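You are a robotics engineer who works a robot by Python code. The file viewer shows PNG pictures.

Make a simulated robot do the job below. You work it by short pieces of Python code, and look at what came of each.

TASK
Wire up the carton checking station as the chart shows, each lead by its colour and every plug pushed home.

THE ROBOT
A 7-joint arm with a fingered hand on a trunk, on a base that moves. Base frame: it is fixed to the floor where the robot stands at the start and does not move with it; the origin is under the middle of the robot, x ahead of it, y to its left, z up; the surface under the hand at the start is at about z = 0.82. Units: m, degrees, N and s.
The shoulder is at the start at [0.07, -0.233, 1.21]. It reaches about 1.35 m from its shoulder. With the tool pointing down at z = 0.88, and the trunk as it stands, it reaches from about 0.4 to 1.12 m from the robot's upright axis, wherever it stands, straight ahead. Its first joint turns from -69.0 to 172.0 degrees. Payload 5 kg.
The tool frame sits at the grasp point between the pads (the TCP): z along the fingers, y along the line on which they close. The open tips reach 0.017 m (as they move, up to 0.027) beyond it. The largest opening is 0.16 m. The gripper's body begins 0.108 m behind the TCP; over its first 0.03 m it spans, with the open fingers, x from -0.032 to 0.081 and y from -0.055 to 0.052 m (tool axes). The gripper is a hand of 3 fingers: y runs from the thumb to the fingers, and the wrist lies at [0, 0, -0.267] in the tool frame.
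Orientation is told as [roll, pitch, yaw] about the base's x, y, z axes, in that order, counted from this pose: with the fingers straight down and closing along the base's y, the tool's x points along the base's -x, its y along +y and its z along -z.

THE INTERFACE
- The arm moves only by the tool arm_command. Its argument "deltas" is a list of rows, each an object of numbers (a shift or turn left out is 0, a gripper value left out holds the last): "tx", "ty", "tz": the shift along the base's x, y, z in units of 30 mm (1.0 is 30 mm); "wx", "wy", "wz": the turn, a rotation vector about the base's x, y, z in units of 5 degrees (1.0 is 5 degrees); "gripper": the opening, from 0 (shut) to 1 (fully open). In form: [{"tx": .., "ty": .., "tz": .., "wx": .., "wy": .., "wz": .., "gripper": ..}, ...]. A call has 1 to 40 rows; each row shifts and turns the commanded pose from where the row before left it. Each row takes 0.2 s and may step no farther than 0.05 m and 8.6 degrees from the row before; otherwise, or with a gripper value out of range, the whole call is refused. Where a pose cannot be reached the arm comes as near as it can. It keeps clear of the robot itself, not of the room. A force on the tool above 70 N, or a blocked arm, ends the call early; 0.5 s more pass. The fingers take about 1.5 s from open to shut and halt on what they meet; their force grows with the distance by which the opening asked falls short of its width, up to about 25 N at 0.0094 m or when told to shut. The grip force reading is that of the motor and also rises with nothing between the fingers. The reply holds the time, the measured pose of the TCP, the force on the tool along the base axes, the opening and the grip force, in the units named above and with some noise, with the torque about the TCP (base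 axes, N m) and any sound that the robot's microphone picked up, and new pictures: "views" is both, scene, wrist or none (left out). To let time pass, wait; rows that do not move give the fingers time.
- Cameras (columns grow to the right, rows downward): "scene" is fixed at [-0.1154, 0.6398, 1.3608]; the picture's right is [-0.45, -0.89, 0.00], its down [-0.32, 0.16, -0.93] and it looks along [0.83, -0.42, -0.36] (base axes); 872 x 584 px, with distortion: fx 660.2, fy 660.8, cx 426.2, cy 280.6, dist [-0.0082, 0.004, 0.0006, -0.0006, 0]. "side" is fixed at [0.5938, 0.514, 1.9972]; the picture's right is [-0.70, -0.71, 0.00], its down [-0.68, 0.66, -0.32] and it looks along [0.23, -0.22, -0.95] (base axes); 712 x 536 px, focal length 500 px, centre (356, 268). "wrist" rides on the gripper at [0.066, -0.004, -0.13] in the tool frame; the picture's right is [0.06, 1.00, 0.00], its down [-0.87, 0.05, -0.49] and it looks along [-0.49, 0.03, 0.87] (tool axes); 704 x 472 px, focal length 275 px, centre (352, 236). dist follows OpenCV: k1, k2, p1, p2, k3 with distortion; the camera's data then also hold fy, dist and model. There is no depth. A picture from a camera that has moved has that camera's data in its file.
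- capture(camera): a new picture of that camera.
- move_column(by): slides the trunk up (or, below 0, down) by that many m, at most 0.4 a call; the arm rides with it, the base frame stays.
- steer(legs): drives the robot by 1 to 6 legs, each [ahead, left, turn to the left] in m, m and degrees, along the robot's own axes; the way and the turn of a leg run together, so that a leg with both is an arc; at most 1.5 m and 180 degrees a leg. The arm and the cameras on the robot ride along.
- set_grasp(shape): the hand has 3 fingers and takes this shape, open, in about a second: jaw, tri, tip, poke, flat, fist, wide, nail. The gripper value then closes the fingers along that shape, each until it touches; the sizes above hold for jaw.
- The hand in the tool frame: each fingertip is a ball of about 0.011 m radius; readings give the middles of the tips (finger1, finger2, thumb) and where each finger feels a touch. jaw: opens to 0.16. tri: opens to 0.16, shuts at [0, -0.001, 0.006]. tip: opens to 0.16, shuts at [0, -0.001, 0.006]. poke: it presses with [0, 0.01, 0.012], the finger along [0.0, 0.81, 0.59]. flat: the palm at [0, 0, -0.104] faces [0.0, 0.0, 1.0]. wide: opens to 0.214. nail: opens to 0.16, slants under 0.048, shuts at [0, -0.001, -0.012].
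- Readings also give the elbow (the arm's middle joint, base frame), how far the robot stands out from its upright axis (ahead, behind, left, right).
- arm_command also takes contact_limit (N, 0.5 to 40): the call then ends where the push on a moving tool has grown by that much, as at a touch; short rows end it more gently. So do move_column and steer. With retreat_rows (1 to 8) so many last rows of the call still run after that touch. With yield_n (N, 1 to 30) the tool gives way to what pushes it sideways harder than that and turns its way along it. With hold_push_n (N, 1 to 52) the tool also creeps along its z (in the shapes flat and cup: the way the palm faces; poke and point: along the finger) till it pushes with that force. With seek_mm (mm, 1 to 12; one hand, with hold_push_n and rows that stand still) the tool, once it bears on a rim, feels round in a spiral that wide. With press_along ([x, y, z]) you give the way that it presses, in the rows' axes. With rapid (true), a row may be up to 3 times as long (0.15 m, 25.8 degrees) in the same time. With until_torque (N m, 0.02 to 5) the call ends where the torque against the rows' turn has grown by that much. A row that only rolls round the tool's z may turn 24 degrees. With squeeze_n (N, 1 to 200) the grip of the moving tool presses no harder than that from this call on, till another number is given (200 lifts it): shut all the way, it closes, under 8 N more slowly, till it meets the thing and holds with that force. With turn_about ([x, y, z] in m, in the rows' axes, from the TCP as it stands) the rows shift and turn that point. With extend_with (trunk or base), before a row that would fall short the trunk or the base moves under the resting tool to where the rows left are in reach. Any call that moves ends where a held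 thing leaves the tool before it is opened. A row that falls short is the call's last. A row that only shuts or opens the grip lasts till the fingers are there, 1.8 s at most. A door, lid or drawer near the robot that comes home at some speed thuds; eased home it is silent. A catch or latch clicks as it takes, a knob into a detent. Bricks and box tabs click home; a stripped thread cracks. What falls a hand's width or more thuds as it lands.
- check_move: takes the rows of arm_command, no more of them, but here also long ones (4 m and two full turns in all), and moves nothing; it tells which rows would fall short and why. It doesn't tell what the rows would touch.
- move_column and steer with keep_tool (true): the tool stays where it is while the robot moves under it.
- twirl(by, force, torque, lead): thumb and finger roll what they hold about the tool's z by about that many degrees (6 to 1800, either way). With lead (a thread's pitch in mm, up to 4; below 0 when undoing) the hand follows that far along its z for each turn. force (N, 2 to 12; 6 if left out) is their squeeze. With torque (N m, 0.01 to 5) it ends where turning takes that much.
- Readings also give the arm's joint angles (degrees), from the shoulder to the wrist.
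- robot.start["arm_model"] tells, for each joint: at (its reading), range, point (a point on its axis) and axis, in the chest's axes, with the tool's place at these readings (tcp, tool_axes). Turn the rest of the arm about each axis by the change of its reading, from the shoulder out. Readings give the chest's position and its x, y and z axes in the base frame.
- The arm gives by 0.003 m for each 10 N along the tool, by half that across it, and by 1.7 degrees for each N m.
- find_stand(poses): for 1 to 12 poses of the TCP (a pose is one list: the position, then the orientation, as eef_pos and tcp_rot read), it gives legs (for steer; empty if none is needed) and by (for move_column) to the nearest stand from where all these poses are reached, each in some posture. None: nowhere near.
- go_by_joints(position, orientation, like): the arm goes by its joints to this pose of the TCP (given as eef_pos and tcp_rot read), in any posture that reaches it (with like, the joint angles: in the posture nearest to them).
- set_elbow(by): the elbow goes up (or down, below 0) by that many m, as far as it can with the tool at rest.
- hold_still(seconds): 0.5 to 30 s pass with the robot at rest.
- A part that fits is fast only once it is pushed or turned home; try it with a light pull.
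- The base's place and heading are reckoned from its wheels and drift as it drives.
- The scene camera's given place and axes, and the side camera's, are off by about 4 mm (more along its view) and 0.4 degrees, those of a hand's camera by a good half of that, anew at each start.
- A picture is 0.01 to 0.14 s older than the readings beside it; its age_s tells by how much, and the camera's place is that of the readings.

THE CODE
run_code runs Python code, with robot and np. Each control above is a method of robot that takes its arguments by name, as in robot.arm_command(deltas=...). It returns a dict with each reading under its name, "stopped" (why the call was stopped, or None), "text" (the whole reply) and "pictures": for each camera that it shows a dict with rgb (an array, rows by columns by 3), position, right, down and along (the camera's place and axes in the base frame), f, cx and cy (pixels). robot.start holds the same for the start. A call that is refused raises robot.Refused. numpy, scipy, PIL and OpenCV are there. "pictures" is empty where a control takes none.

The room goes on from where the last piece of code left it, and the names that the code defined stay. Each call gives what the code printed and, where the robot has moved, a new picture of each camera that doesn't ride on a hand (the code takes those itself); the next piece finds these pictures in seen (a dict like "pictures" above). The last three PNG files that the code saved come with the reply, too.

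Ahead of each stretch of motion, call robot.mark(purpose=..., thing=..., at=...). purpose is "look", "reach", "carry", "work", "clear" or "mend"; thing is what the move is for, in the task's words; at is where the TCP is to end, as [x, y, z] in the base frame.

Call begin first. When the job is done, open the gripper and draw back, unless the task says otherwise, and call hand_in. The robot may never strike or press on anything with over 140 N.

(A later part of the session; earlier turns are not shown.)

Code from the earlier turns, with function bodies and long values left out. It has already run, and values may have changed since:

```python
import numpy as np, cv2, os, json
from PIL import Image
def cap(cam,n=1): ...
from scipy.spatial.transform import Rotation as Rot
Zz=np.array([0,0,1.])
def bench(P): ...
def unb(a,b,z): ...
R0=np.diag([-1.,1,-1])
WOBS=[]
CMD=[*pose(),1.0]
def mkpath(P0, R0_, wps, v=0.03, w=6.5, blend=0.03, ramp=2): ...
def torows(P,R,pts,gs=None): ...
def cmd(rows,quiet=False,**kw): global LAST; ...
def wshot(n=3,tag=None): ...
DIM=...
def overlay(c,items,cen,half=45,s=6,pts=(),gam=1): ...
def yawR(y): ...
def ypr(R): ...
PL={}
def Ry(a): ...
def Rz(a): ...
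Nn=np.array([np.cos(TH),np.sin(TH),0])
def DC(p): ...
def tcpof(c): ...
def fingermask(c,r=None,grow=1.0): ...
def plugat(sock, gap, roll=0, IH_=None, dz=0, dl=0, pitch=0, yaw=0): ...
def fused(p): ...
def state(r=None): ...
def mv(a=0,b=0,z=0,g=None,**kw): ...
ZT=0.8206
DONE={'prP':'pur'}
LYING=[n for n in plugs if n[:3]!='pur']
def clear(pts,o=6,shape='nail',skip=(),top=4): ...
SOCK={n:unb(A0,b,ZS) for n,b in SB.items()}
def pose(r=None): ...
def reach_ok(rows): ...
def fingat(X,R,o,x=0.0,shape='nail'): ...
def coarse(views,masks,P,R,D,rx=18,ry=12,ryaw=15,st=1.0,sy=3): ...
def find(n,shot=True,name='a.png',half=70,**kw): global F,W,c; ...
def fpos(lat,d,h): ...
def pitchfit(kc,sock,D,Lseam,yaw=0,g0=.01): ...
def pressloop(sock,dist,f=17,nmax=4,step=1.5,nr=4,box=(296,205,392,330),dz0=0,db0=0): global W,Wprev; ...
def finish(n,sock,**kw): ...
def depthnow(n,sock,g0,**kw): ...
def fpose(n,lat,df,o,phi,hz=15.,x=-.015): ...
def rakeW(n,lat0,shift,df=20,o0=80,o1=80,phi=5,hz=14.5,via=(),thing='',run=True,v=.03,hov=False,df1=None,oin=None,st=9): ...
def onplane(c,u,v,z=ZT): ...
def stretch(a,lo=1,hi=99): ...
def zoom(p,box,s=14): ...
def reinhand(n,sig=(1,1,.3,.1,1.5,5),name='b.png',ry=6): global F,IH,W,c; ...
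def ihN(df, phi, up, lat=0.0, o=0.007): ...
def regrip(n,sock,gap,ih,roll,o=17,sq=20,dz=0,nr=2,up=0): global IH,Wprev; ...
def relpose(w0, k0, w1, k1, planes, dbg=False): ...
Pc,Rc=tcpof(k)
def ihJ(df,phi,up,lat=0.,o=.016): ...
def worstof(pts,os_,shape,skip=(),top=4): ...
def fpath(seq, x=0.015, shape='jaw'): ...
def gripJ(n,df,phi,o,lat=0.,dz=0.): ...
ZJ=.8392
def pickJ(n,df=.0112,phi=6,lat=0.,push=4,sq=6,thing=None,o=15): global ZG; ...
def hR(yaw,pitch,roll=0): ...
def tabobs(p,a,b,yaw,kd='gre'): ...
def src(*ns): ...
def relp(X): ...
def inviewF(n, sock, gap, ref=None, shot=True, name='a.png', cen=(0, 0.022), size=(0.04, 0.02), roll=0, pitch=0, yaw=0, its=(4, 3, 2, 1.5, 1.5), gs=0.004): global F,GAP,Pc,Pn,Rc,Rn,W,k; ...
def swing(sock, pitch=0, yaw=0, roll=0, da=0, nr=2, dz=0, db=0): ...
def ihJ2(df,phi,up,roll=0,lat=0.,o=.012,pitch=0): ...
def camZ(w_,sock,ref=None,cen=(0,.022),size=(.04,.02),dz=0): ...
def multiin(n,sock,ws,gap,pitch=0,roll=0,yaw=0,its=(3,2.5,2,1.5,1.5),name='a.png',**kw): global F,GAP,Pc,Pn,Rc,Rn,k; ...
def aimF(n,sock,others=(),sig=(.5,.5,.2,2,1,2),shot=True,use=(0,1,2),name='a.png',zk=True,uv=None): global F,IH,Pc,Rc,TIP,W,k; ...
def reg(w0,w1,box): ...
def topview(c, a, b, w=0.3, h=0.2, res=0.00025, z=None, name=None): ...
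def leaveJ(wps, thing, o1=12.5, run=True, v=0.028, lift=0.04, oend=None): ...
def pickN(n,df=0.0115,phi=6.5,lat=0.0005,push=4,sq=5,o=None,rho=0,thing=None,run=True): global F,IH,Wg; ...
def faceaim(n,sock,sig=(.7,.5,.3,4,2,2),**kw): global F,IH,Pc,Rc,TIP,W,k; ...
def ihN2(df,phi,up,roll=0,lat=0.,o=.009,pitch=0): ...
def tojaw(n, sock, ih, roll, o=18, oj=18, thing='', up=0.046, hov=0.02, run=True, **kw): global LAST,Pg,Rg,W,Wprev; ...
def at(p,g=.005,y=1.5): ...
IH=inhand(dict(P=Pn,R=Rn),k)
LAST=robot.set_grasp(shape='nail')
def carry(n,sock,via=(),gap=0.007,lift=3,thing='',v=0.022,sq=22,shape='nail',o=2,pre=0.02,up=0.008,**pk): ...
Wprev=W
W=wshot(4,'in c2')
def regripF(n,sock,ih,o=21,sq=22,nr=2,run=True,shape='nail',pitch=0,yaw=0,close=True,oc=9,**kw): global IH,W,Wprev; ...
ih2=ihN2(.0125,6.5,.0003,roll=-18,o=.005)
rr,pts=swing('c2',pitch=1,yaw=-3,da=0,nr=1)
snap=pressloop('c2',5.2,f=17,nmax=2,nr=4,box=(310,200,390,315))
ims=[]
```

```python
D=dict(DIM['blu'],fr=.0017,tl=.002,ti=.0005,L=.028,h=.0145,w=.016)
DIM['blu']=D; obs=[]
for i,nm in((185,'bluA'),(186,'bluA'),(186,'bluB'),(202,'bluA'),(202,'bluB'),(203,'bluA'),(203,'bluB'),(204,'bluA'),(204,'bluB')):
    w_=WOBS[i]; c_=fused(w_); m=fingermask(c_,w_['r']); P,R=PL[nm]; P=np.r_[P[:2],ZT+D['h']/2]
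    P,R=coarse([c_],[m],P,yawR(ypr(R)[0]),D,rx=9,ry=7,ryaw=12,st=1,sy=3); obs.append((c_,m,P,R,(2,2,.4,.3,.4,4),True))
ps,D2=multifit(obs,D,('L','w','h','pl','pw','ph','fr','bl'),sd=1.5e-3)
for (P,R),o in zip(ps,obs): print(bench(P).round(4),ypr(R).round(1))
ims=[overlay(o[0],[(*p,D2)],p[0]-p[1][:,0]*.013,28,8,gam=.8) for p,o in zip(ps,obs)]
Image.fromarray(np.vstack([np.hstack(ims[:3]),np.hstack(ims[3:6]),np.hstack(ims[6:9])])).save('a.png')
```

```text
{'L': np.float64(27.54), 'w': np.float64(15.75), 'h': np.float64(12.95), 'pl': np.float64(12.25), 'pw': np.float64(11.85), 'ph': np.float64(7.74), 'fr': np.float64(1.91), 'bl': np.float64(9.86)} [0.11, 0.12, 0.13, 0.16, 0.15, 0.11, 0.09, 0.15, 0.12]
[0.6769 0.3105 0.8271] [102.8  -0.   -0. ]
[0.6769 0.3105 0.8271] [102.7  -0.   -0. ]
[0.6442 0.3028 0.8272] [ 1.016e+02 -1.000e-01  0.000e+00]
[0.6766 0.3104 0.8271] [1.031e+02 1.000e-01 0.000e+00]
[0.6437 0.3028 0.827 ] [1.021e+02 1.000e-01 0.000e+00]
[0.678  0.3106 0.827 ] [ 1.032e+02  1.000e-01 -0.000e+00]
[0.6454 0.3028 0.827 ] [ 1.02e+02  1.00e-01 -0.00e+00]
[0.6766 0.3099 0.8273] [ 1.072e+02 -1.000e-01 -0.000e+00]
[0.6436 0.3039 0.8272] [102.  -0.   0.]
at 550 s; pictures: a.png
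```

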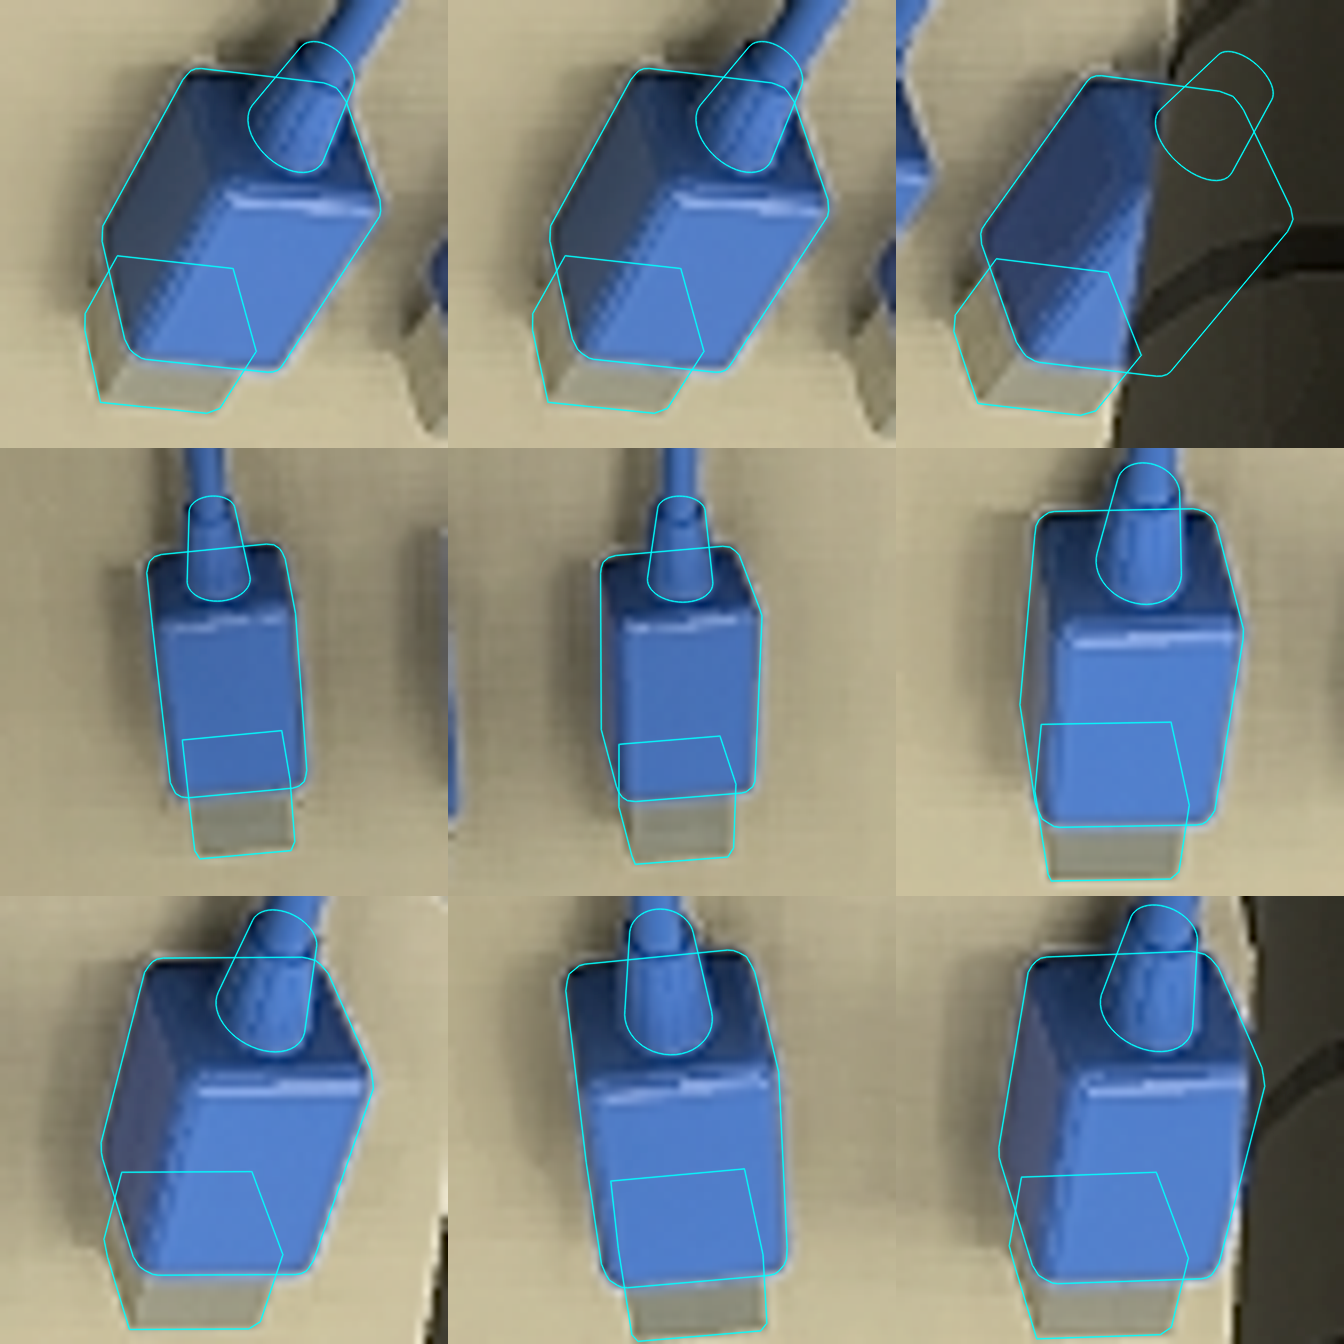

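```python
DIM['blu']=dict(D2,L=.0277,w=.016,h=.013,pl=.0121,pw=.012,ph=.008,bl=.01); DIM['blu']={k_:(float(v) if k_!='k' else v) for k_,v in DIM['blu'].items()}
PL['bluA']=(unb(.6766,.3099,ZT+.0065),yawR(107)); PL['bluB']=(unb(.6436,.3036,ZT+.0065),yawR(102))
def fposeS(n,lat,df,o,phi,hz,shape):
    Pp,Rp=PL[n]; Y=yawR(ypr(Rp)[0]); Rh=Y@Rz(phi)@R0; X=Pp+Y@np.array([-df,lat,0])/1000; X[2]=ZT+hz/1000
    return fingat(X,Rh,o,-.015,shape),Rh
def leaveN(wps,thing,o=16,oend=None,v=.03,run=True,lift=.04):
    # nail shape: unload, open, rise along the hand's own axis, go on
    P,R=pose(); CMD[0],CMD[1]=P,R; unload=-0.24*min(0,bench(np.array(LAST['wrist_force'],float))[0])
    u=-R[:,2]; u=u-Nn*(u@Nn); P1=P-Nn*.0008
    r0=[mv(-unload),mv(-.8,g=o),{}]
    pts=mkpath(P1,R,[(P1+u*lift-.007*Nn,R)]+wps,v=v,w=7,blend=.018); n=len(pts)
    gs=[o if (oend is None or i<4) else o+(oend-o)*min(1,(i-3)/max(1,n-7)) for i in range(n)]
    rows=torows(P1,R,pts,[None if (i==0 or gs[i]==gs[i-1]) else g_/160 for i,g_ in enumerate(gs)]); print(n,'rows',worstof(pts,gs,'nail'))
    if not reach_ok(r0+rows): raise RuntimeError('reach')
    if not run: return
    robot.mark(purpose='clear',thing='the plug just pushed home',at=pts[2][0].tolist())
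    r=cmd(r0,quiet=True); state(); print(r['opening'])
    robot.mark(purpose='reach',thing=thing,at=wps[-1][0].tolist())
    return cmd(rows)
P0,Rh=fposeS('bluA',17.5,15,24,5,19,'jaw'); print(bench(P0),clear([(P0,Rh)],o=24,shape='jaw'))
Ph=P0+Zz*.04; P,R=pose()
r=leaveN([(unb(.83,.2,.905),Rot.from_matrix([R,Rh]).mean([.6,.4]).as_matrix()),(Ph,Rh)],'blue plug',oend=120)
LAST=robot.set_grasp(shape='jaw'); CMD[0],CMD[1]=pose()
find('bluA',half=50,rx=6,ry=6); find('bluB',shot=False,half=50,rx=6,ry=6,name=None)
Image.fromarray(W['rgb']).resize((1408,944),Image.LANCZOS).save('b.png')
```

```text
[0.69119457 0.28514712 0.8456    ] {'bluA': (0.7, 'f2.0.00'), 'bluB': (0.7, 'f2.0.00'), 'table': (8.5, 'f1.0.00'), 'whiA': (70.8, 'f1.1.00')}
19 rows {'ctl': (5.0, 'f2.0.00', 0), '@c2': (6.8, 'f2.0.00', 0), 'scan': (8.3, 'f2.2.00', 0), '@c3': (13.1, 'th.0.33', 0)}
   F bench [-0.5  1.   0. ] mean None touch None | []
0.0156
t 555.7 pos [0.5738, 0.4807, 0.8857] rot [0.1, -0.1, 129.5] F [0.0, 0.2, 1.0] open 0.1186 grip 0.0 stop None
   err mm [5.2 0.3 0.1] deg [ 0.   0.1 -0.3] q [107.4, 29.7, -123.5, 123.5, -61.4, -0.6, -14.0] elb [ 0.7  -0.09  1.45]
bluA [0.677  0.309  0.8271] ypr [ 1.068e+02  1.000e-01 -0.000e+00] med 0.24 [138] tips [[-48.5, 82.0, 53.7], [-19.1, 83.8, 53.7], [-19.9, -97.7, 54.7]]
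bluB [0.6441 0.303  0.8271] ypr [102.2   0.    0. ] med 0.22 [137] tips [[-55.9, 44.5, 53.7], [-26.8, 48.7, 53.7], [-13.1, -132.3, 54.7]]
at 557 s; pictures: scene, side, a.png, b.png
```

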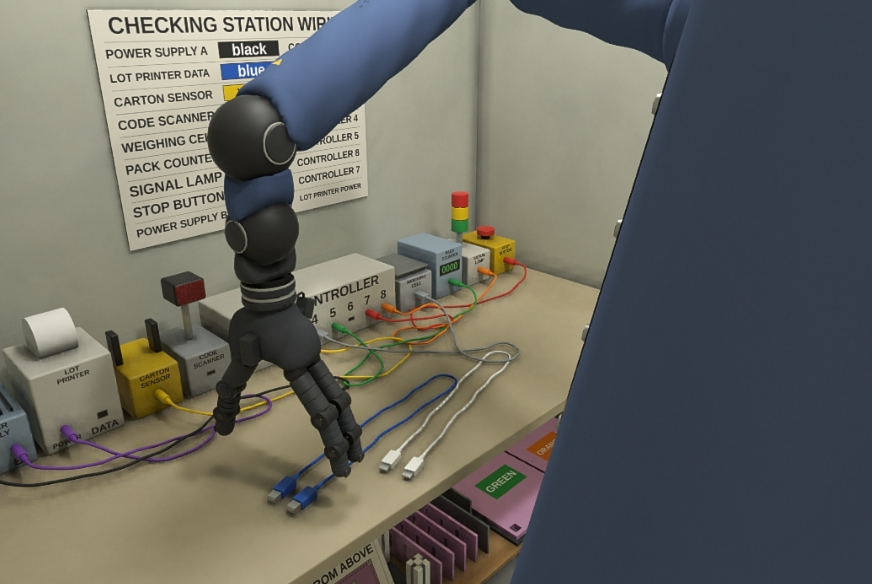

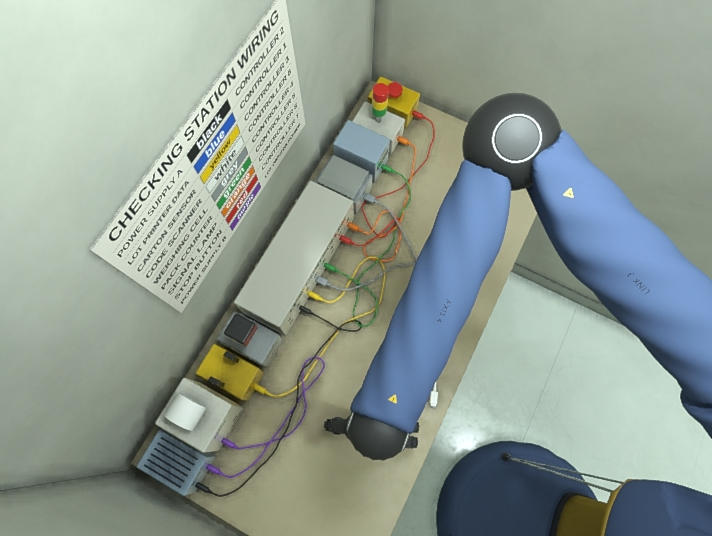

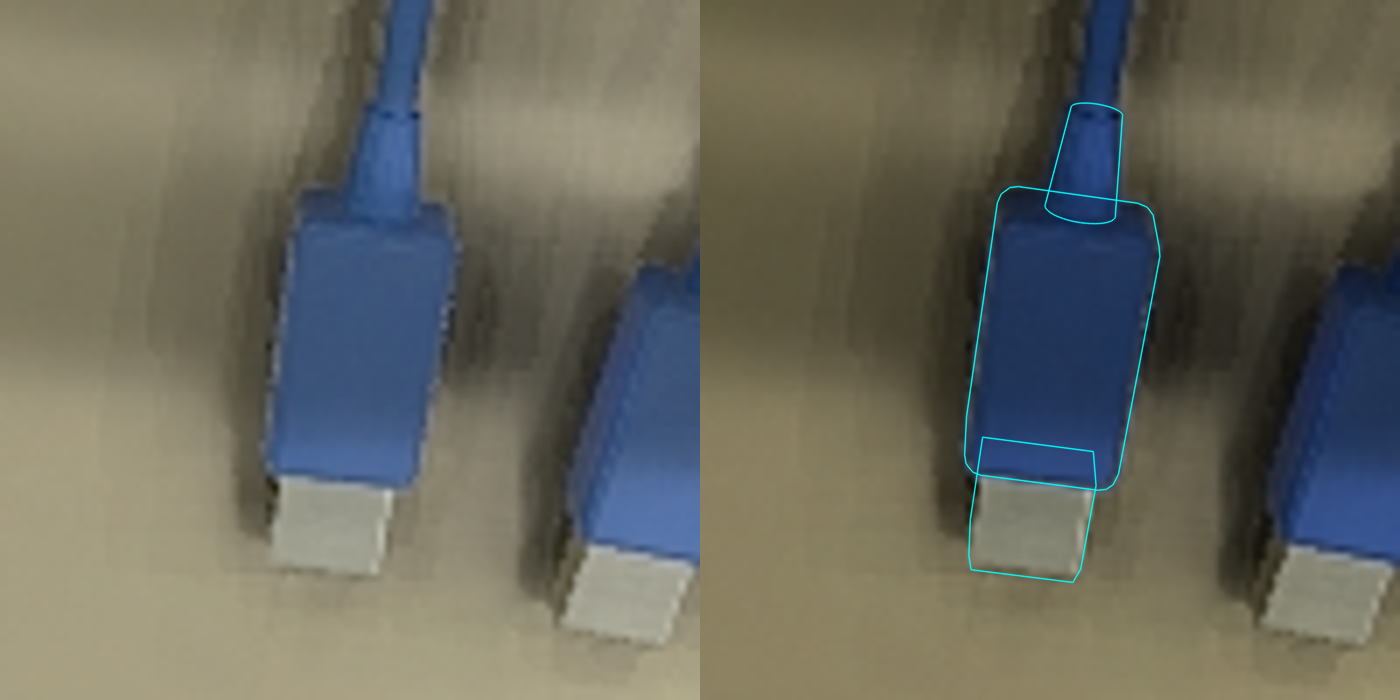

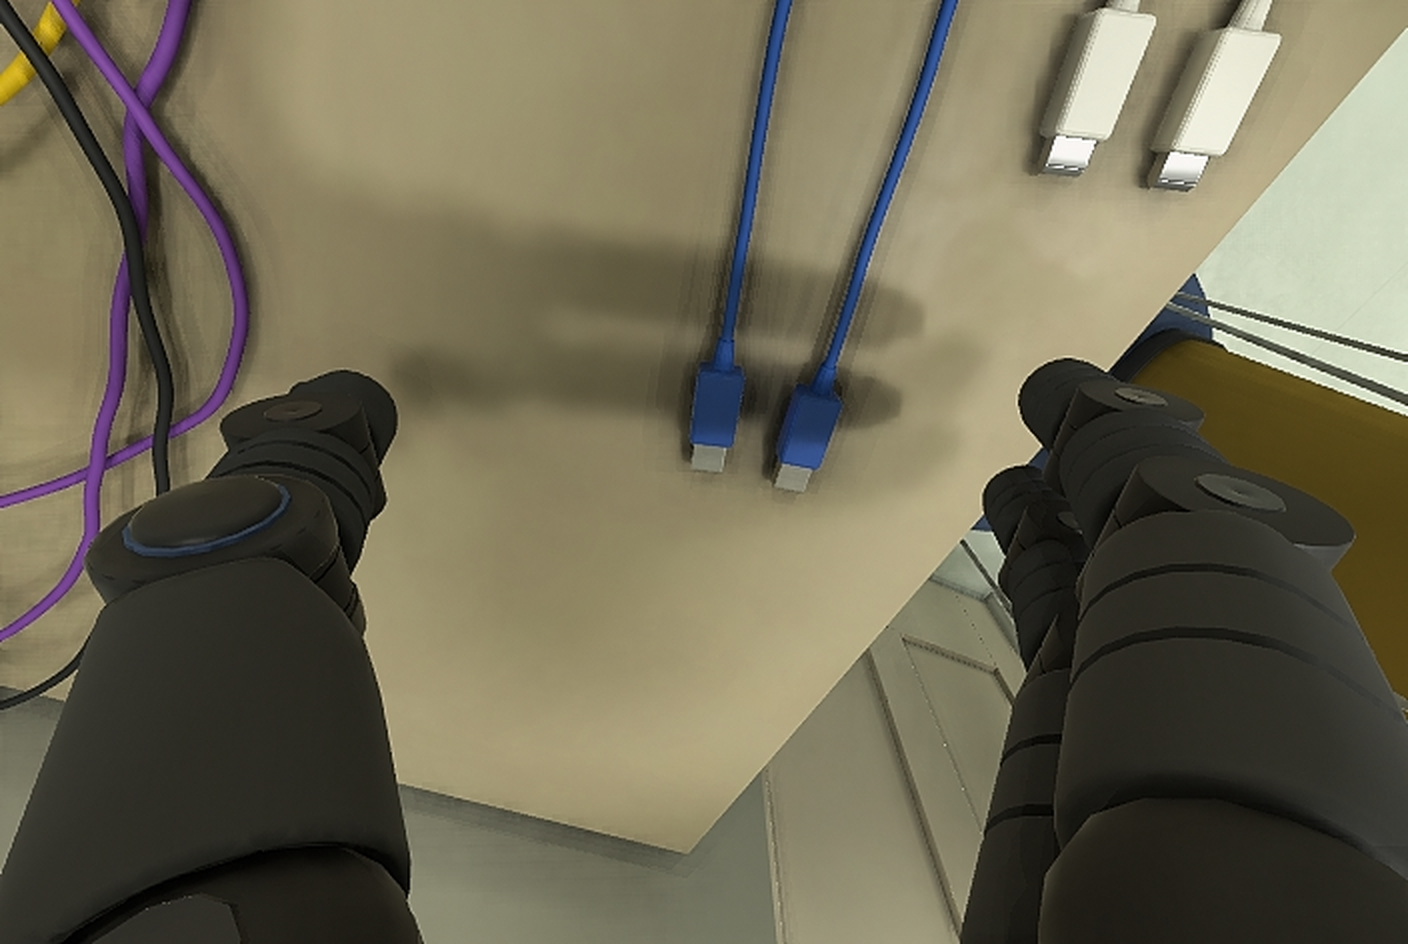

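```python
DIM['blu'].update(pl=.0113,ti=.0003)
def rakeS(n,lat0,shift,h0,h1,df=15,o=24,phi=5,shape='jaw',thing='',oin=150,nd=7,run=True):
    # fingers come down over the gap, then push the plug to its right while sinking beside it
    P,R=tcpof(fused(W)); CMD[0],CMD[1]=P,R; D=DIM[n[:3]]; hw=D['w']*500-1.9; ht=D['h']*1000-1.9
    lat1=hw+np.sqrt(12.4**2-max(0,h1-ht)**2)-shift; P0,Rh=fposeS(n,lat0,df,o,phi,h0,shape)
    w_=Rot.from_matrix(Rh@R.T).as_rotvec(); top=P0+Zz*.019; pts=[]; gs=[]
    for f in np.arange(1,nd+1)/nd:
        s=f*f*(3-2*f); pts.append((P+(top-P)*np.array([s,s,f**1.5]),Rot.from_rotvec(w_*s).as_matrix()@R)); gs.append(o+(oin-o)*max(0,1-f*nd/(nd-2)))
    pts+=[(P0+Zz*z,Rh) for z in(.011,.004,0)]; gs+=[o]*3; n0=len(pts)
    N=int(np.ceil((lat0-lat1)/6))+1; sp=np.ones(N); sp[0]=sp[-1]=.5
    for f in np.cumsum(sp)/sp.sum():
        lat=lat0+(lat1-lat0)*f; pts.append(fposeS(n,lat,df,o,phi,h0+(h1-h0)*np.clip((lat0-lat-3)/9,0,1),shape)); gs.append(o)
    print('down',worstof(pts[:n0],gs[:n0],shape,['table']),'rake',worstof(pts[n0:],gs[n0:],shape,[n]))
    rows=torows(P,R,pts,[None if (i and gs[i]==gs[i-1]) else g_/160 for i,g_ in enumerate(gs)])
    if not reach_ok(rows): raise RuntimeError('reach')
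    if not run: return
    robot.mark(purpose='reach',thing=thing,at=P0.tolist()); r=cmd(rows[:n0],quiet=True); Fv=bench(np.array(r['wrist_force'],float)); print('down',Fv.round(1),r.get('touch'),r['opening'])
    if Fv[2]>6: raise RuntimeError('stands on something')
    robot.mark(purpose='work',thing='slide '+thing+' clear of its twin',at=pts[-1][0].tolist()); r=cmd(rows[n0:]); state()
    Pp,Rp=PL[n]; PL[n]=(Pp+Rp@np.array([0,-shift,0])/1000,Rp)
rakeS('bluA',17.3,18,20,15,df=16,thing='blue plug for controller 1')
find('bluA',half=60,rx=8,ry=8); print(LAST['fingertips'])
Pg,Rg=gripJ('bluA',.012,6,24); print(clear([(Pg,Rg)],o=24,shape='jaw'))
```

```text
down {'bluB': (1.2, 'f2.0.00', 9), 'bluA': (1.2, 'f2.0.00', 9), 'whiA': (66.1, 'f1.0.00', 0), 'whiB': (81.3, 'f1.0.00', 0)} rake {'bluB': (3.3, 'f2.0.17', 0), 'table': (4.5, 'f1.0.00', 2), 'whiA': (71.9, 'f1.1.00', 0), 'whiB': (96.4, 'f1.1.17', 0)}
down [ 0.3 -0.4 -0.3] None 0.0283
t 560.3 pos [0.5893, 0.4876, 0.8413] rot [0.0, 0.2, 129.9] F [0.3, 0.4, 0.2] open 0.0247 grip 0.1 stop None
   err mm [ 0.  -1.  -0.3] deg [-0.2 -0.1  0.3] q [103.4, 28.5, -124.9, 119.4, -59.9, -3.3, -17.2] elb [ 0.71 -0.08  1.42]
   F bench [0.4 0.3 0.2] mean None touch None | []
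bluA [0.6976 0.3123 0.8271] ypr [97.9  0.   0. ] med 0.17 [154] tips [[-45.7, 10.3, 7.4], [-17.1, 18.0, 8.7], [-20.2, -31.1, 9.8]]
[[0.0146, 0.0222, 0.0067], [-0.015, 0.0227, 0.0053], [0.0001, -0.0242, 0.0042]]
{'table': (2.1, 'f1.0.00'), 'bluB': (4.9, 'f2.0.50'), 'bluA': (5.2, 'f2.0.00'), 'whiA': (78.2, 'f1.1.00')}
at 560 s; pictures: scene, side, a.png
```

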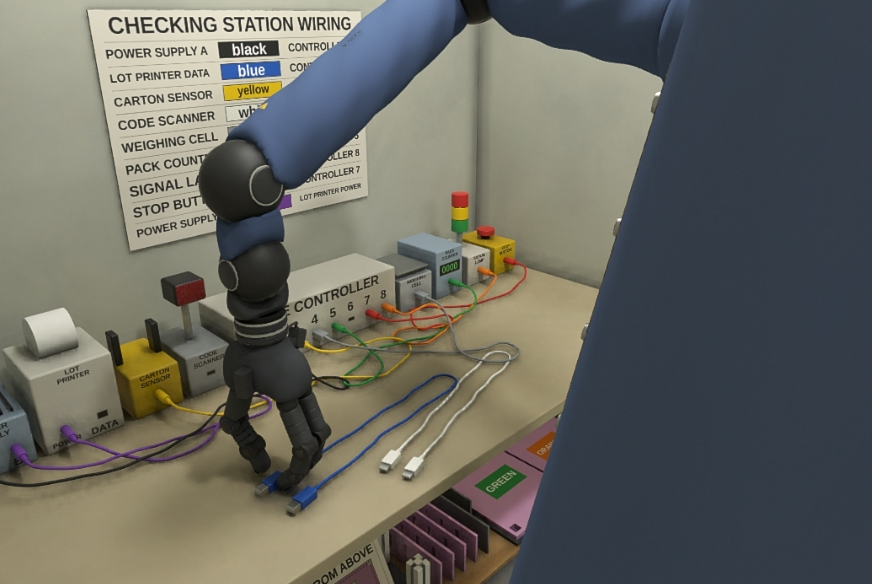

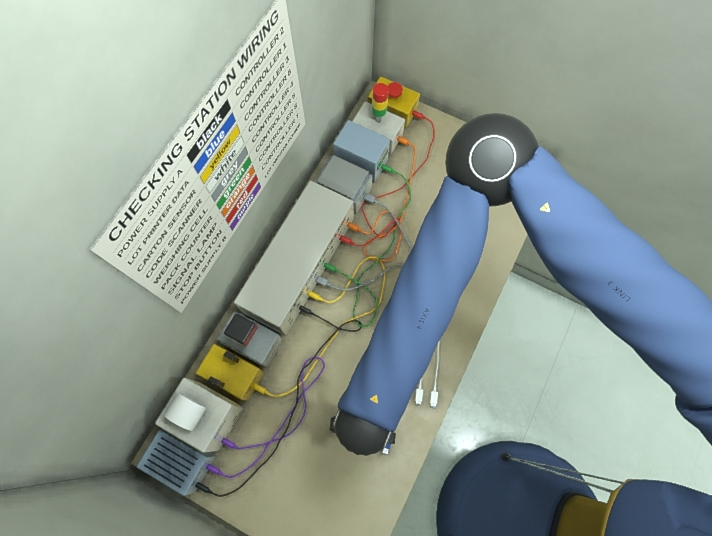

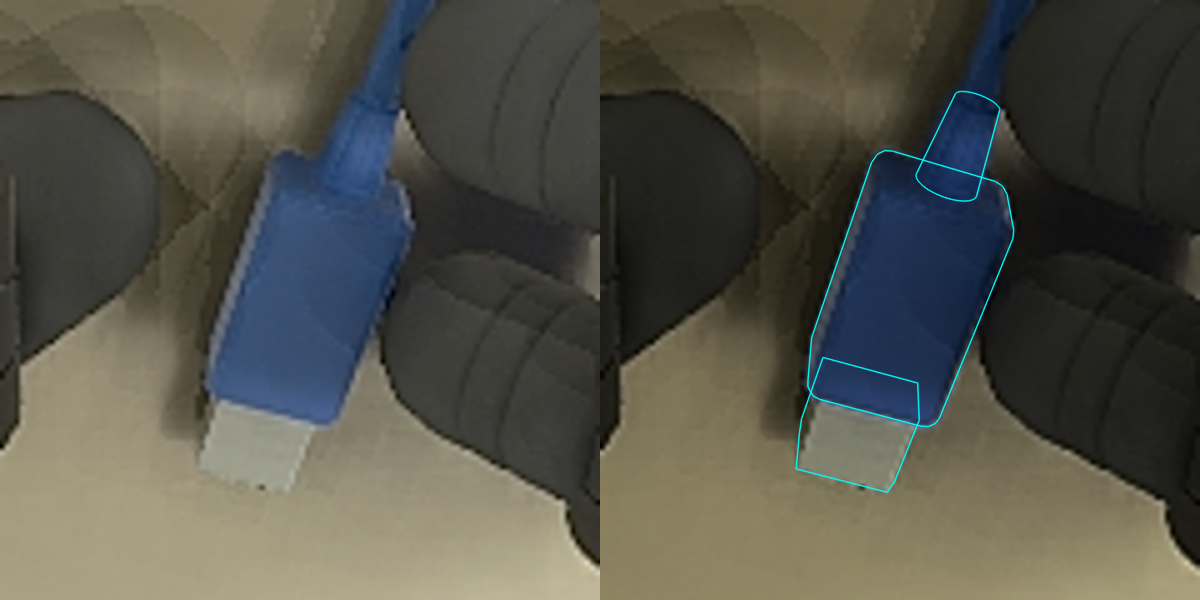

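```python
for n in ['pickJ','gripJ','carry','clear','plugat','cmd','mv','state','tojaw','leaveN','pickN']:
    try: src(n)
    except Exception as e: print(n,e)
state(); print(PL['bluA'],PL['bluB'],LYING,DONE)
```

```text
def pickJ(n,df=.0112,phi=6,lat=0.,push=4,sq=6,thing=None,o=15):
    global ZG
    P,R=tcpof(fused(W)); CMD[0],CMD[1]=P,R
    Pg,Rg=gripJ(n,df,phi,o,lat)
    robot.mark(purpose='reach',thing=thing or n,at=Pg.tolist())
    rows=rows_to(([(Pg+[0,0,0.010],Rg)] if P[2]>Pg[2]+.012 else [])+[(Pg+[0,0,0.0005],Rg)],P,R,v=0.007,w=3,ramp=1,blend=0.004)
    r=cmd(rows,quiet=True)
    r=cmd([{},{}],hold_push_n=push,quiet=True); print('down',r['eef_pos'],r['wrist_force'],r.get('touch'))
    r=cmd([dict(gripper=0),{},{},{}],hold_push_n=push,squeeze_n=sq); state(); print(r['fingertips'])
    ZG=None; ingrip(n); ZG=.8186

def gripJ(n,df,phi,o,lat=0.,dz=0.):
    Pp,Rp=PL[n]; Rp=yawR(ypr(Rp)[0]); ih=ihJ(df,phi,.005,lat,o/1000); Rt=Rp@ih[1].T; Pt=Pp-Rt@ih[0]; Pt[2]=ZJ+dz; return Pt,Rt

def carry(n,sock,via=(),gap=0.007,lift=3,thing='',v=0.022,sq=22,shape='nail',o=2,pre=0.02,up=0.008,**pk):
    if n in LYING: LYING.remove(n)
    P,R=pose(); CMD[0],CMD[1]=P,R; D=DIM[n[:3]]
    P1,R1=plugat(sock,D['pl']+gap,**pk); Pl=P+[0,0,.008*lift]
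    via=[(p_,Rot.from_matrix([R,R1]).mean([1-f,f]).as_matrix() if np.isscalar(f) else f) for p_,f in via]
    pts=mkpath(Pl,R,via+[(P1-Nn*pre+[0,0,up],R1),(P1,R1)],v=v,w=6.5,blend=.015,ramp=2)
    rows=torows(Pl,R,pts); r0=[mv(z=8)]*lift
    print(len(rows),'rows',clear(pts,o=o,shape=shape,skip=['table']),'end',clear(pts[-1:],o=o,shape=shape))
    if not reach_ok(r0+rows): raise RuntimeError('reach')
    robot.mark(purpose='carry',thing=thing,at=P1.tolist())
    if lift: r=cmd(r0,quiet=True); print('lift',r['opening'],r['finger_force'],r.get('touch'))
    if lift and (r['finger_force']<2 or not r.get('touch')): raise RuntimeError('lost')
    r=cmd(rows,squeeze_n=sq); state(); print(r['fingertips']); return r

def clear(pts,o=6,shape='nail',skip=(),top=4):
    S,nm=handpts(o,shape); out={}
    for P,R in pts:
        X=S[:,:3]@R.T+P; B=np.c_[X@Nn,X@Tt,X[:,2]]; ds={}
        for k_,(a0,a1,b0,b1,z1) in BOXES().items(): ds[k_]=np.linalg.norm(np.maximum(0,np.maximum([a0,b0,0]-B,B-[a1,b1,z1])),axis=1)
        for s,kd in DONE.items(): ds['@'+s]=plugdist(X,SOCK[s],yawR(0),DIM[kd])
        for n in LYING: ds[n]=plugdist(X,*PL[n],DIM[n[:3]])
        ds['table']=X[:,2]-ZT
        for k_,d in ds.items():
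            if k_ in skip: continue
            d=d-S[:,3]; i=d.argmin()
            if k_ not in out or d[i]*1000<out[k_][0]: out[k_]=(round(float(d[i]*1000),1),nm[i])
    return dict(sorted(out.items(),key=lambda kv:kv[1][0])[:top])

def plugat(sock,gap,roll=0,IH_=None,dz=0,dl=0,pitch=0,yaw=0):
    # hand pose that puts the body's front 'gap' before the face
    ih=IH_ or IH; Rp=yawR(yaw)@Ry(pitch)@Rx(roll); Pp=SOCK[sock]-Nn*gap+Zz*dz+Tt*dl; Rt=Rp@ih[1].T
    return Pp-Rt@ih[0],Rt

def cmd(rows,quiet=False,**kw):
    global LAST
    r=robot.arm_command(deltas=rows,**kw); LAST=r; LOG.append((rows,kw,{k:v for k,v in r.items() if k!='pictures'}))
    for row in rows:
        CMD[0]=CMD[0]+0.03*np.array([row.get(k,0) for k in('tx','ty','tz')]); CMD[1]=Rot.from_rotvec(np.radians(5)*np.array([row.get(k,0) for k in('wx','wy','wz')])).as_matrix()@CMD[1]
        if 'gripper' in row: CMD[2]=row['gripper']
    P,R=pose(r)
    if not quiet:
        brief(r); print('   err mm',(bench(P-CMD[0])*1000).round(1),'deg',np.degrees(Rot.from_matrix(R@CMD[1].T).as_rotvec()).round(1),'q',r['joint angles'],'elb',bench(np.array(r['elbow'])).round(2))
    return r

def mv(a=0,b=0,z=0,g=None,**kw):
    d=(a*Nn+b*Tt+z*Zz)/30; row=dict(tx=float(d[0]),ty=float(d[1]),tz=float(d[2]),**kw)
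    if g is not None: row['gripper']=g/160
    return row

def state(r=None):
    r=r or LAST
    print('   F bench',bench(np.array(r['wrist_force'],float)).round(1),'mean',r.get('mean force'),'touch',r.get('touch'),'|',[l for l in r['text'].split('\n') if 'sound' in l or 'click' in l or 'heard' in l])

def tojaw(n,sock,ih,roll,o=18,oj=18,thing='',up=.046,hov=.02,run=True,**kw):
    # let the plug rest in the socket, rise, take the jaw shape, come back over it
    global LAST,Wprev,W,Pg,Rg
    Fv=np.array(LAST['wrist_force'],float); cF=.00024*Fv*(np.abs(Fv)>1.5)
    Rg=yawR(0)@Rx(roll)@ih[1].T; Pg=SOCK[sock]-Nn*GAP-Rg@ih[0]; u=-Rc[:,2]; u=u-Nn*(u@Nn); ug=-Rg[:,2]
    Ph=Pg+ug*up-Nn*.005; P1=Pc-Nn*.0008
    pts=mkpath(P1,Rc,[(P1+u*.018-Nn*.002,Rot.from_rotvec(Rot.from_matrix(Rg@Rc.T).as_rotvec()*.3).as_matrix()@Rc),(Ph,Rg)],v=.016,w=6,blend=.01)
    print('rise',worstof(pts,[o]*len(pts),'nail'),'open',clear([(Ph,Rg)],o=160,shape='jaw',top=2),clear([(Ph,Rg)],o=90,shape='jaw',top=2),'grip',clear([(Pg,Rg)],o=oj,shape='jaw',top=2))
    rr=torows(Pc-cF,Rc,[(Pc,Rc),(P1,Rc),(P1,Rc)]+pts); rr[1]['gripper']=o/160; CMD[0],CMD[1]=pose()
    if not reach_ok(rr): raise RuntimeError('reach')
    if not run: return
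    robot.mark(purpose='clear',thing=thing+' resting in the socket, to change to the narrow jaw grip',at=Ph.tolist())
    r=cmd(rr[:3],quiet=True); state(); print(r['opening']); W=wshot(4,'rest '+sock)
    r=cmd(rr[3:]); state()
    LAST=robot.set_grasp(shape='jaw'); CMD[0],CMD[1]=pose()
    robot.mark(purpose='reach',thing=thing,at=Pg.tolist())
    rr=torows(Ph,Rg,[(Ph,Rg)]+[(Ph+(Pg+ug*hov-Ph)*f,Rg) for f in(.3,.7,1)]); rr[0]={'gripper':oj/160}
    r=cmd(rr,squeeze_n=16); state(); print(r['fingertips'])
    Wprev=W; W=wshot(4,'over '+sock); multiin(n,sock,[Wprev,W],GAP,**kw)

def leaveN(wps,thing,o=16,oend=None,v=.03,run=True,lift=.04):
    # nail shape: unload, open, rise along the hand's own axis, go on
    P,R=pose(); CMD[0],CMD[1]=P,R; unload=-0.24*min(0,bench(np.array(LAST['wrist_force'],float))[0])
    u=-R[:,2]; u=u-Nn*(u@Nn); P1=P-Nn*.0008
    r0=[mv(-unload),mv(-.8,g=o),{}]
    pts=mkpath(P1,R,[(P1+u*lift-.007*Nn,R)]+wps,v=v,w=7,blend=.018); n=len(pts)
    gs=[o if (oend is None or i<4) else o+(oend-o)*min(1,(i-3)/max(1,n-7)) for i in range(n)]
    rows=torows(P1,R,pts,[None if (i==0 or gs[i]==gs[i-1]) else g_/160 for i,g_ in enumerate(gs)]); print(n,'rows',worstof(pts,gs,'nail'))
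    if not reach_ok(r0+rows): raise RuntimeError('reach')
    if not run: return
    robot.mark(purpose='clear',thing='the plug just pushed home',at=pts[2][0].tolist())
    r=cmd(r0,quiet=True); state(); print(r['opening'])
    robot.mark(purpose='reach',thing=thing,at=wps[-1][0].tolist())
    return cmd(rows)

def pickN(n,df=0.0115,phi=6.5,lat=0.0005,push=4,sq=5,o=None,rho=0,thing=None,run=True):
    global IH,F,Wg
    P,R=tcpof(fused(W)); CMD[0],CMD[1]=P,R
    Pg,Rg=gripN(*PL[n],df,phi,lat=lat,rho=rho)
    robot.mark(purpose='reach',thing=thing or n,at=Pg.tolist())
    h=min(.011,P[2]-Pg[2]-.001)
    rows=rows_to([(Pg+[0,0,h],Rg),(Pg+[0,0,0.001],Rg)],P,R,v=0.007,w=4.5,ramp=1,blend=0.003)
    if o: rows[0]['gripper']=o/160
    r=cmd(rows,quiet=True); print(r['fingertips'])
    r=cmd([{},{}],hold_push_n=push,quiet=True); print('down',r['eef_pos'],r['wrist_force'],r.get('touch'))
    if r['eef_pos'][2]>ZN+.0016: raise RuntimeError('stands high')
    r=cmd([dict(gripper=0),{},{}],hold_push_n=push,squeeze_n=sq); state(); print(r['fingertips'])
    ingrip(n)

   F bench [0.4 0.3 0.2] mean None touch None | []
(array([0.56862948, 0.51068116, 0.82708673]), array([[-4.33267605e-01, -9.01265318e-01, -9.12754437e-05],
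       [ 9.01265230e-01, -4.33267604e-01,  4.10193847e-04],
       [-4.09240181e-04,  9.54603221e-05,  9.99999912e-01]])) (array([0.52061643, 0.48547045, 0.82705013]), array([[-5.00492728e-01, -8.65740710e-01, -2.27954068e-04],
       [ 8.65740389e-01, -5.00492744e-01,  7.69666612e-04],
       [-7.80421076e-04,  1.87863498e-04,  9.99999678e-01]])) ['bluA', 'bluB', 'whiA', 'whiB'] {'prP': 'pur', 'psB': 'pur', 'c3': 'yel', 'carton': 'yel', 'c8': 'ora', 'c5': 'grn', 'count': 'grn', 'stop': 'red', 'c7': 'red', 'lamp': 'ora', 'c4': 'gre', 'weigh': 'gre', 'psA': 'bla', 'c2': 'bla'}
at 560 s; pictures: none, as the robot has not moved
```

```python
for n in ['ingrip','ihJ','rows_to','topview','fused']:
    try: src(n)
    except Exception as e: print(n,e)
W=wshot(4,'pre bluA')
Image.fromarray(W['rgb'].astype(np.uint8)).resize((1056,708),Image.LANCZOS).save('a.png')
topview(DC(cap('side',6)),.78,.25,.6,.5,.0006,name='b.png')
P,R=pose(); print(bench(P),ypr(R@R0.T) if 0 else LAST['tcp_rot'],LAST['opening'])
Pg,Rg=gripJ('bluA',.012,6,24); print(bench(Pg-P)*1000,np.degrees(Rot.from_matrix(Rg@R.T).as_rotvec()))
```

```text
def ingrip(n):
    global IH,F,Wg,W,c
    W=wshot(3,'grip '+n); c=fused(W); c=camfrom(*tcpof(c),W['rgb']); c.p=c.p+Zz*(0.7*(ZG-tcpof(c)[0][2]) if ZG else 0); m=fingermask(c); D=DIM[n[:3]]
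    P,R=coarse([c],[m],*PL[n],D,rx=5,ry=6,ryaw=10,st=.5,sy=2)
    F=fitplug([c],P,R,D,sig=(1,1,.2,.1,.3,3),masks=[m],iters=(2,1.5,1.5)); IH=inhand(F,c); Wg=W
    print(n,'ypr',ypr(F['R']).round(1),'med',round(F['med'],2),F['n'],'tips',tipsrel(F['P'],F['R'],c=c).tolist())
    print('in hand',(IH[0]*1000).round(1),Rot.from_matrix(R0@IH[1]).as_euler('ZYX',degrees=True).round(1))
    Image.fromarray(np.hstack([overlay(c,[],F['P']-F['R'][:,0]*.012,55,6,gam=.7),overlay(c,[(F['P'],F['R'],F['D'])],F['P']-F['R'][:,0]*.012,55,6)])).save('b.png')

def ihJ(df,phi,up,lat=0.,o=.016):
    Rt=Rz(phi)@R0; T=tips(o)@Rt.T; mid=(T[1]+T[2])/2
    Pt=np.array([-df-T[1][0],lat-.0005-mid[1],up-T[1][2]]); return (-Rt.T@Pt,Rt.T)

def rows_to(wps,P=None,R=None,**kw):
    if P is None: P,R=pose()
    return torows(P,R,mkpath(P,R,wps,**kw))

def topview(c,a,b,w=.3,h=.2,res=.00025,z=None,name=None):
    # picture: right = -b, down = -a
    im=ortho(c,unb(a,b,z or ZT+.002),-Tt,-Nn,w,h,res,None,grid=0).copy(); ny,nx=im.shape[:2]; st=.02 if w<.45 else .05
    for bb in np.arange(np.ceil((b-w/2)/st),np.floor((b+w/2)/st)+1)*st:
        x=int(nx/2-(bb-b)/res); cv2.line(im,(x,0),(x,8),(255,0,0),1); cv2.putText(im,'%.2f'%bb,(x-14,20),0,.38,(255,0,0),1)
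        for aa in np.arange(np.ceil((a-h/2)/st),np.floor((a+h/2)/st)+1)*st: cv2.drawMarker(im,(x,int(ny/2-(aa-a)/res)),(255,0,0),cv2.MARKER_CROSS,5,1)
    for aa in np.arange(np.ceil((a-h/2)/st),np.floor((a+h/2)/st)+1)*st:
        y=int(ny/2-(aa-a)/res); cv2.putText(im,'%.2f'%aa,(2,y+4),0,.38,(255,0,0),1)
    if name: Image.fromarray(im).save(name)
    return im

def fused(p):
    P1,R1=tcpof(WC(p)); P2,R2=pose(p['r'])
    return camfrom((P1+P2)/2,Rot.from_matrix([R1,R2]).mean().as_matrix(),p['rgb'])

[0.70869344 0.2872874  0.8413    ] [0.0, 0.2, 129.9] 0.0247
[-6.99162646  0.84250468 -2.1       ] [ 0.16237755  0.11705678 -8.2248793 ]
at 560 s; pictures: a.png, b.png
```

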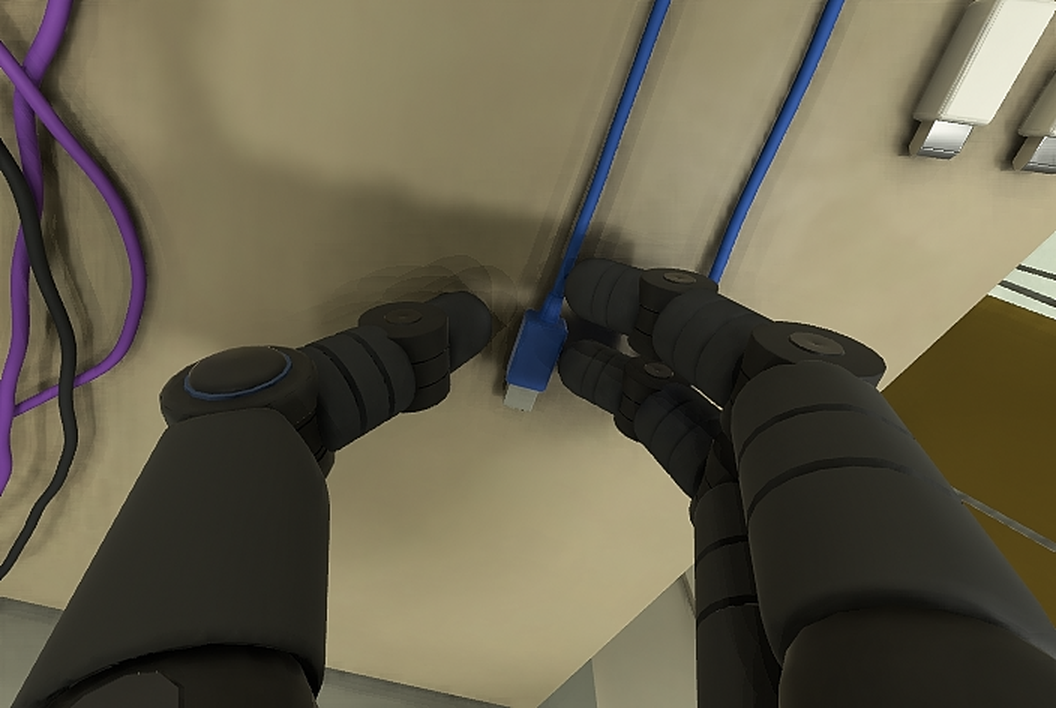

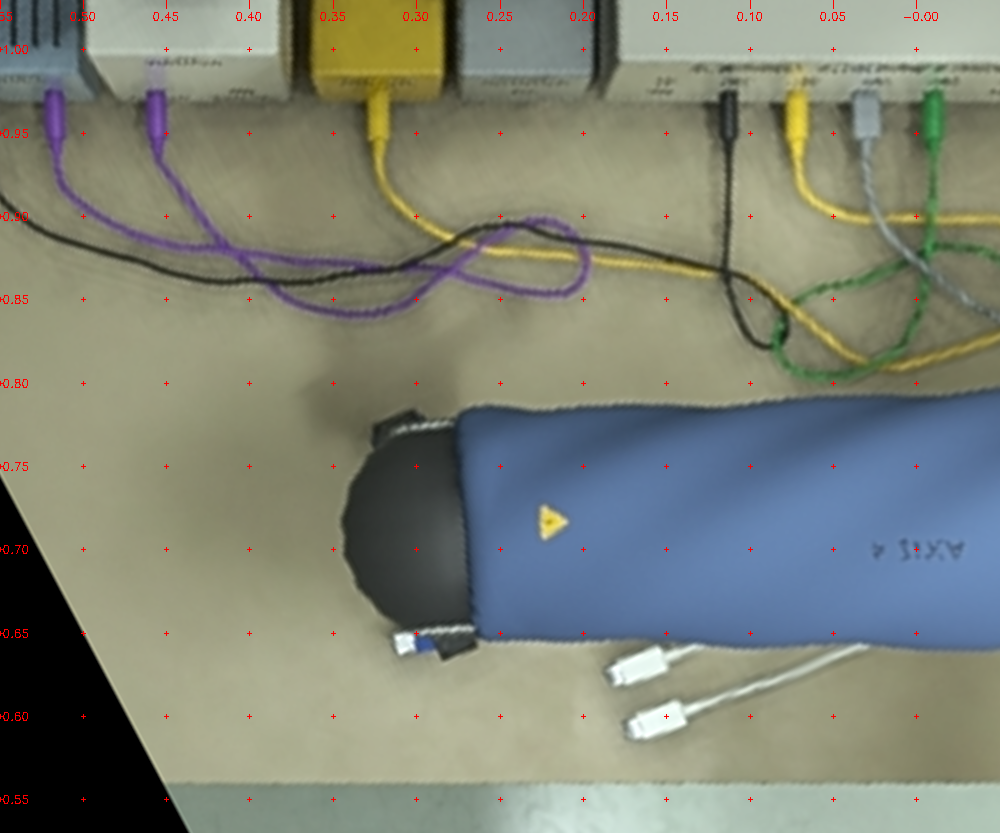

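```python
pickJ('bluA',df=.012,phi=6,o=24,sq=9,thing='blue plug for controller port 1')
Image.fromarray(W['rgb'].astype(np.uint8)).resize((1056,708),Image.LANCZOS).save('a.png')
```

```text
down [0.5821, 0.4864, 0.8387] [-0.4, 0.4, 1.8] [None, [-0.0153, 0.0216, 0.0173], [-0.0007, -0.0259, 0.0172]]
t 563.5 pos [0.5822, 0.4854, 0.8389] rot [0.3, 0.2, 121.5] F [-1.7, -0.3, 3.2] open 0.0092 grip 8.3 stop None
   err mm [-0.4 -0.8 -0.8] deg [-0.3  0.2 -0.2] q [102.9, 28.7, -124.6, 119.9, -60.1, -3.7, -8.4] elb [ 0.71 -0.08  1.42]
   F bench [-1.7  0.2  3.2] mean [-0.83, -0.02, 4.65] touch [[0.0147, 0.0067, 0.0181], [-0.0143, 0.0061, 0.0061], [-0.0002, -0.0084, 0.0061]] | []
[[0.0143, 0.0092, 0.0073], [-0.0158, 0.0171, 0.0063], [-0.0006, -0.0205, 0.005]]
bluA ypr [ 1.032e+02 -1.000e-01  0.000e+00] med 0.25 [116] tips [[-40.5, 10.3, 5.3], [-10.5, 18.5, 6.2], [-25.4, -19.2, 7.5]]
in hand [-26.1  -1.5  12.4] [-0.5 -0.2 -0.2]
at 564 s; pictures: scene, side, b.png, a.png
```

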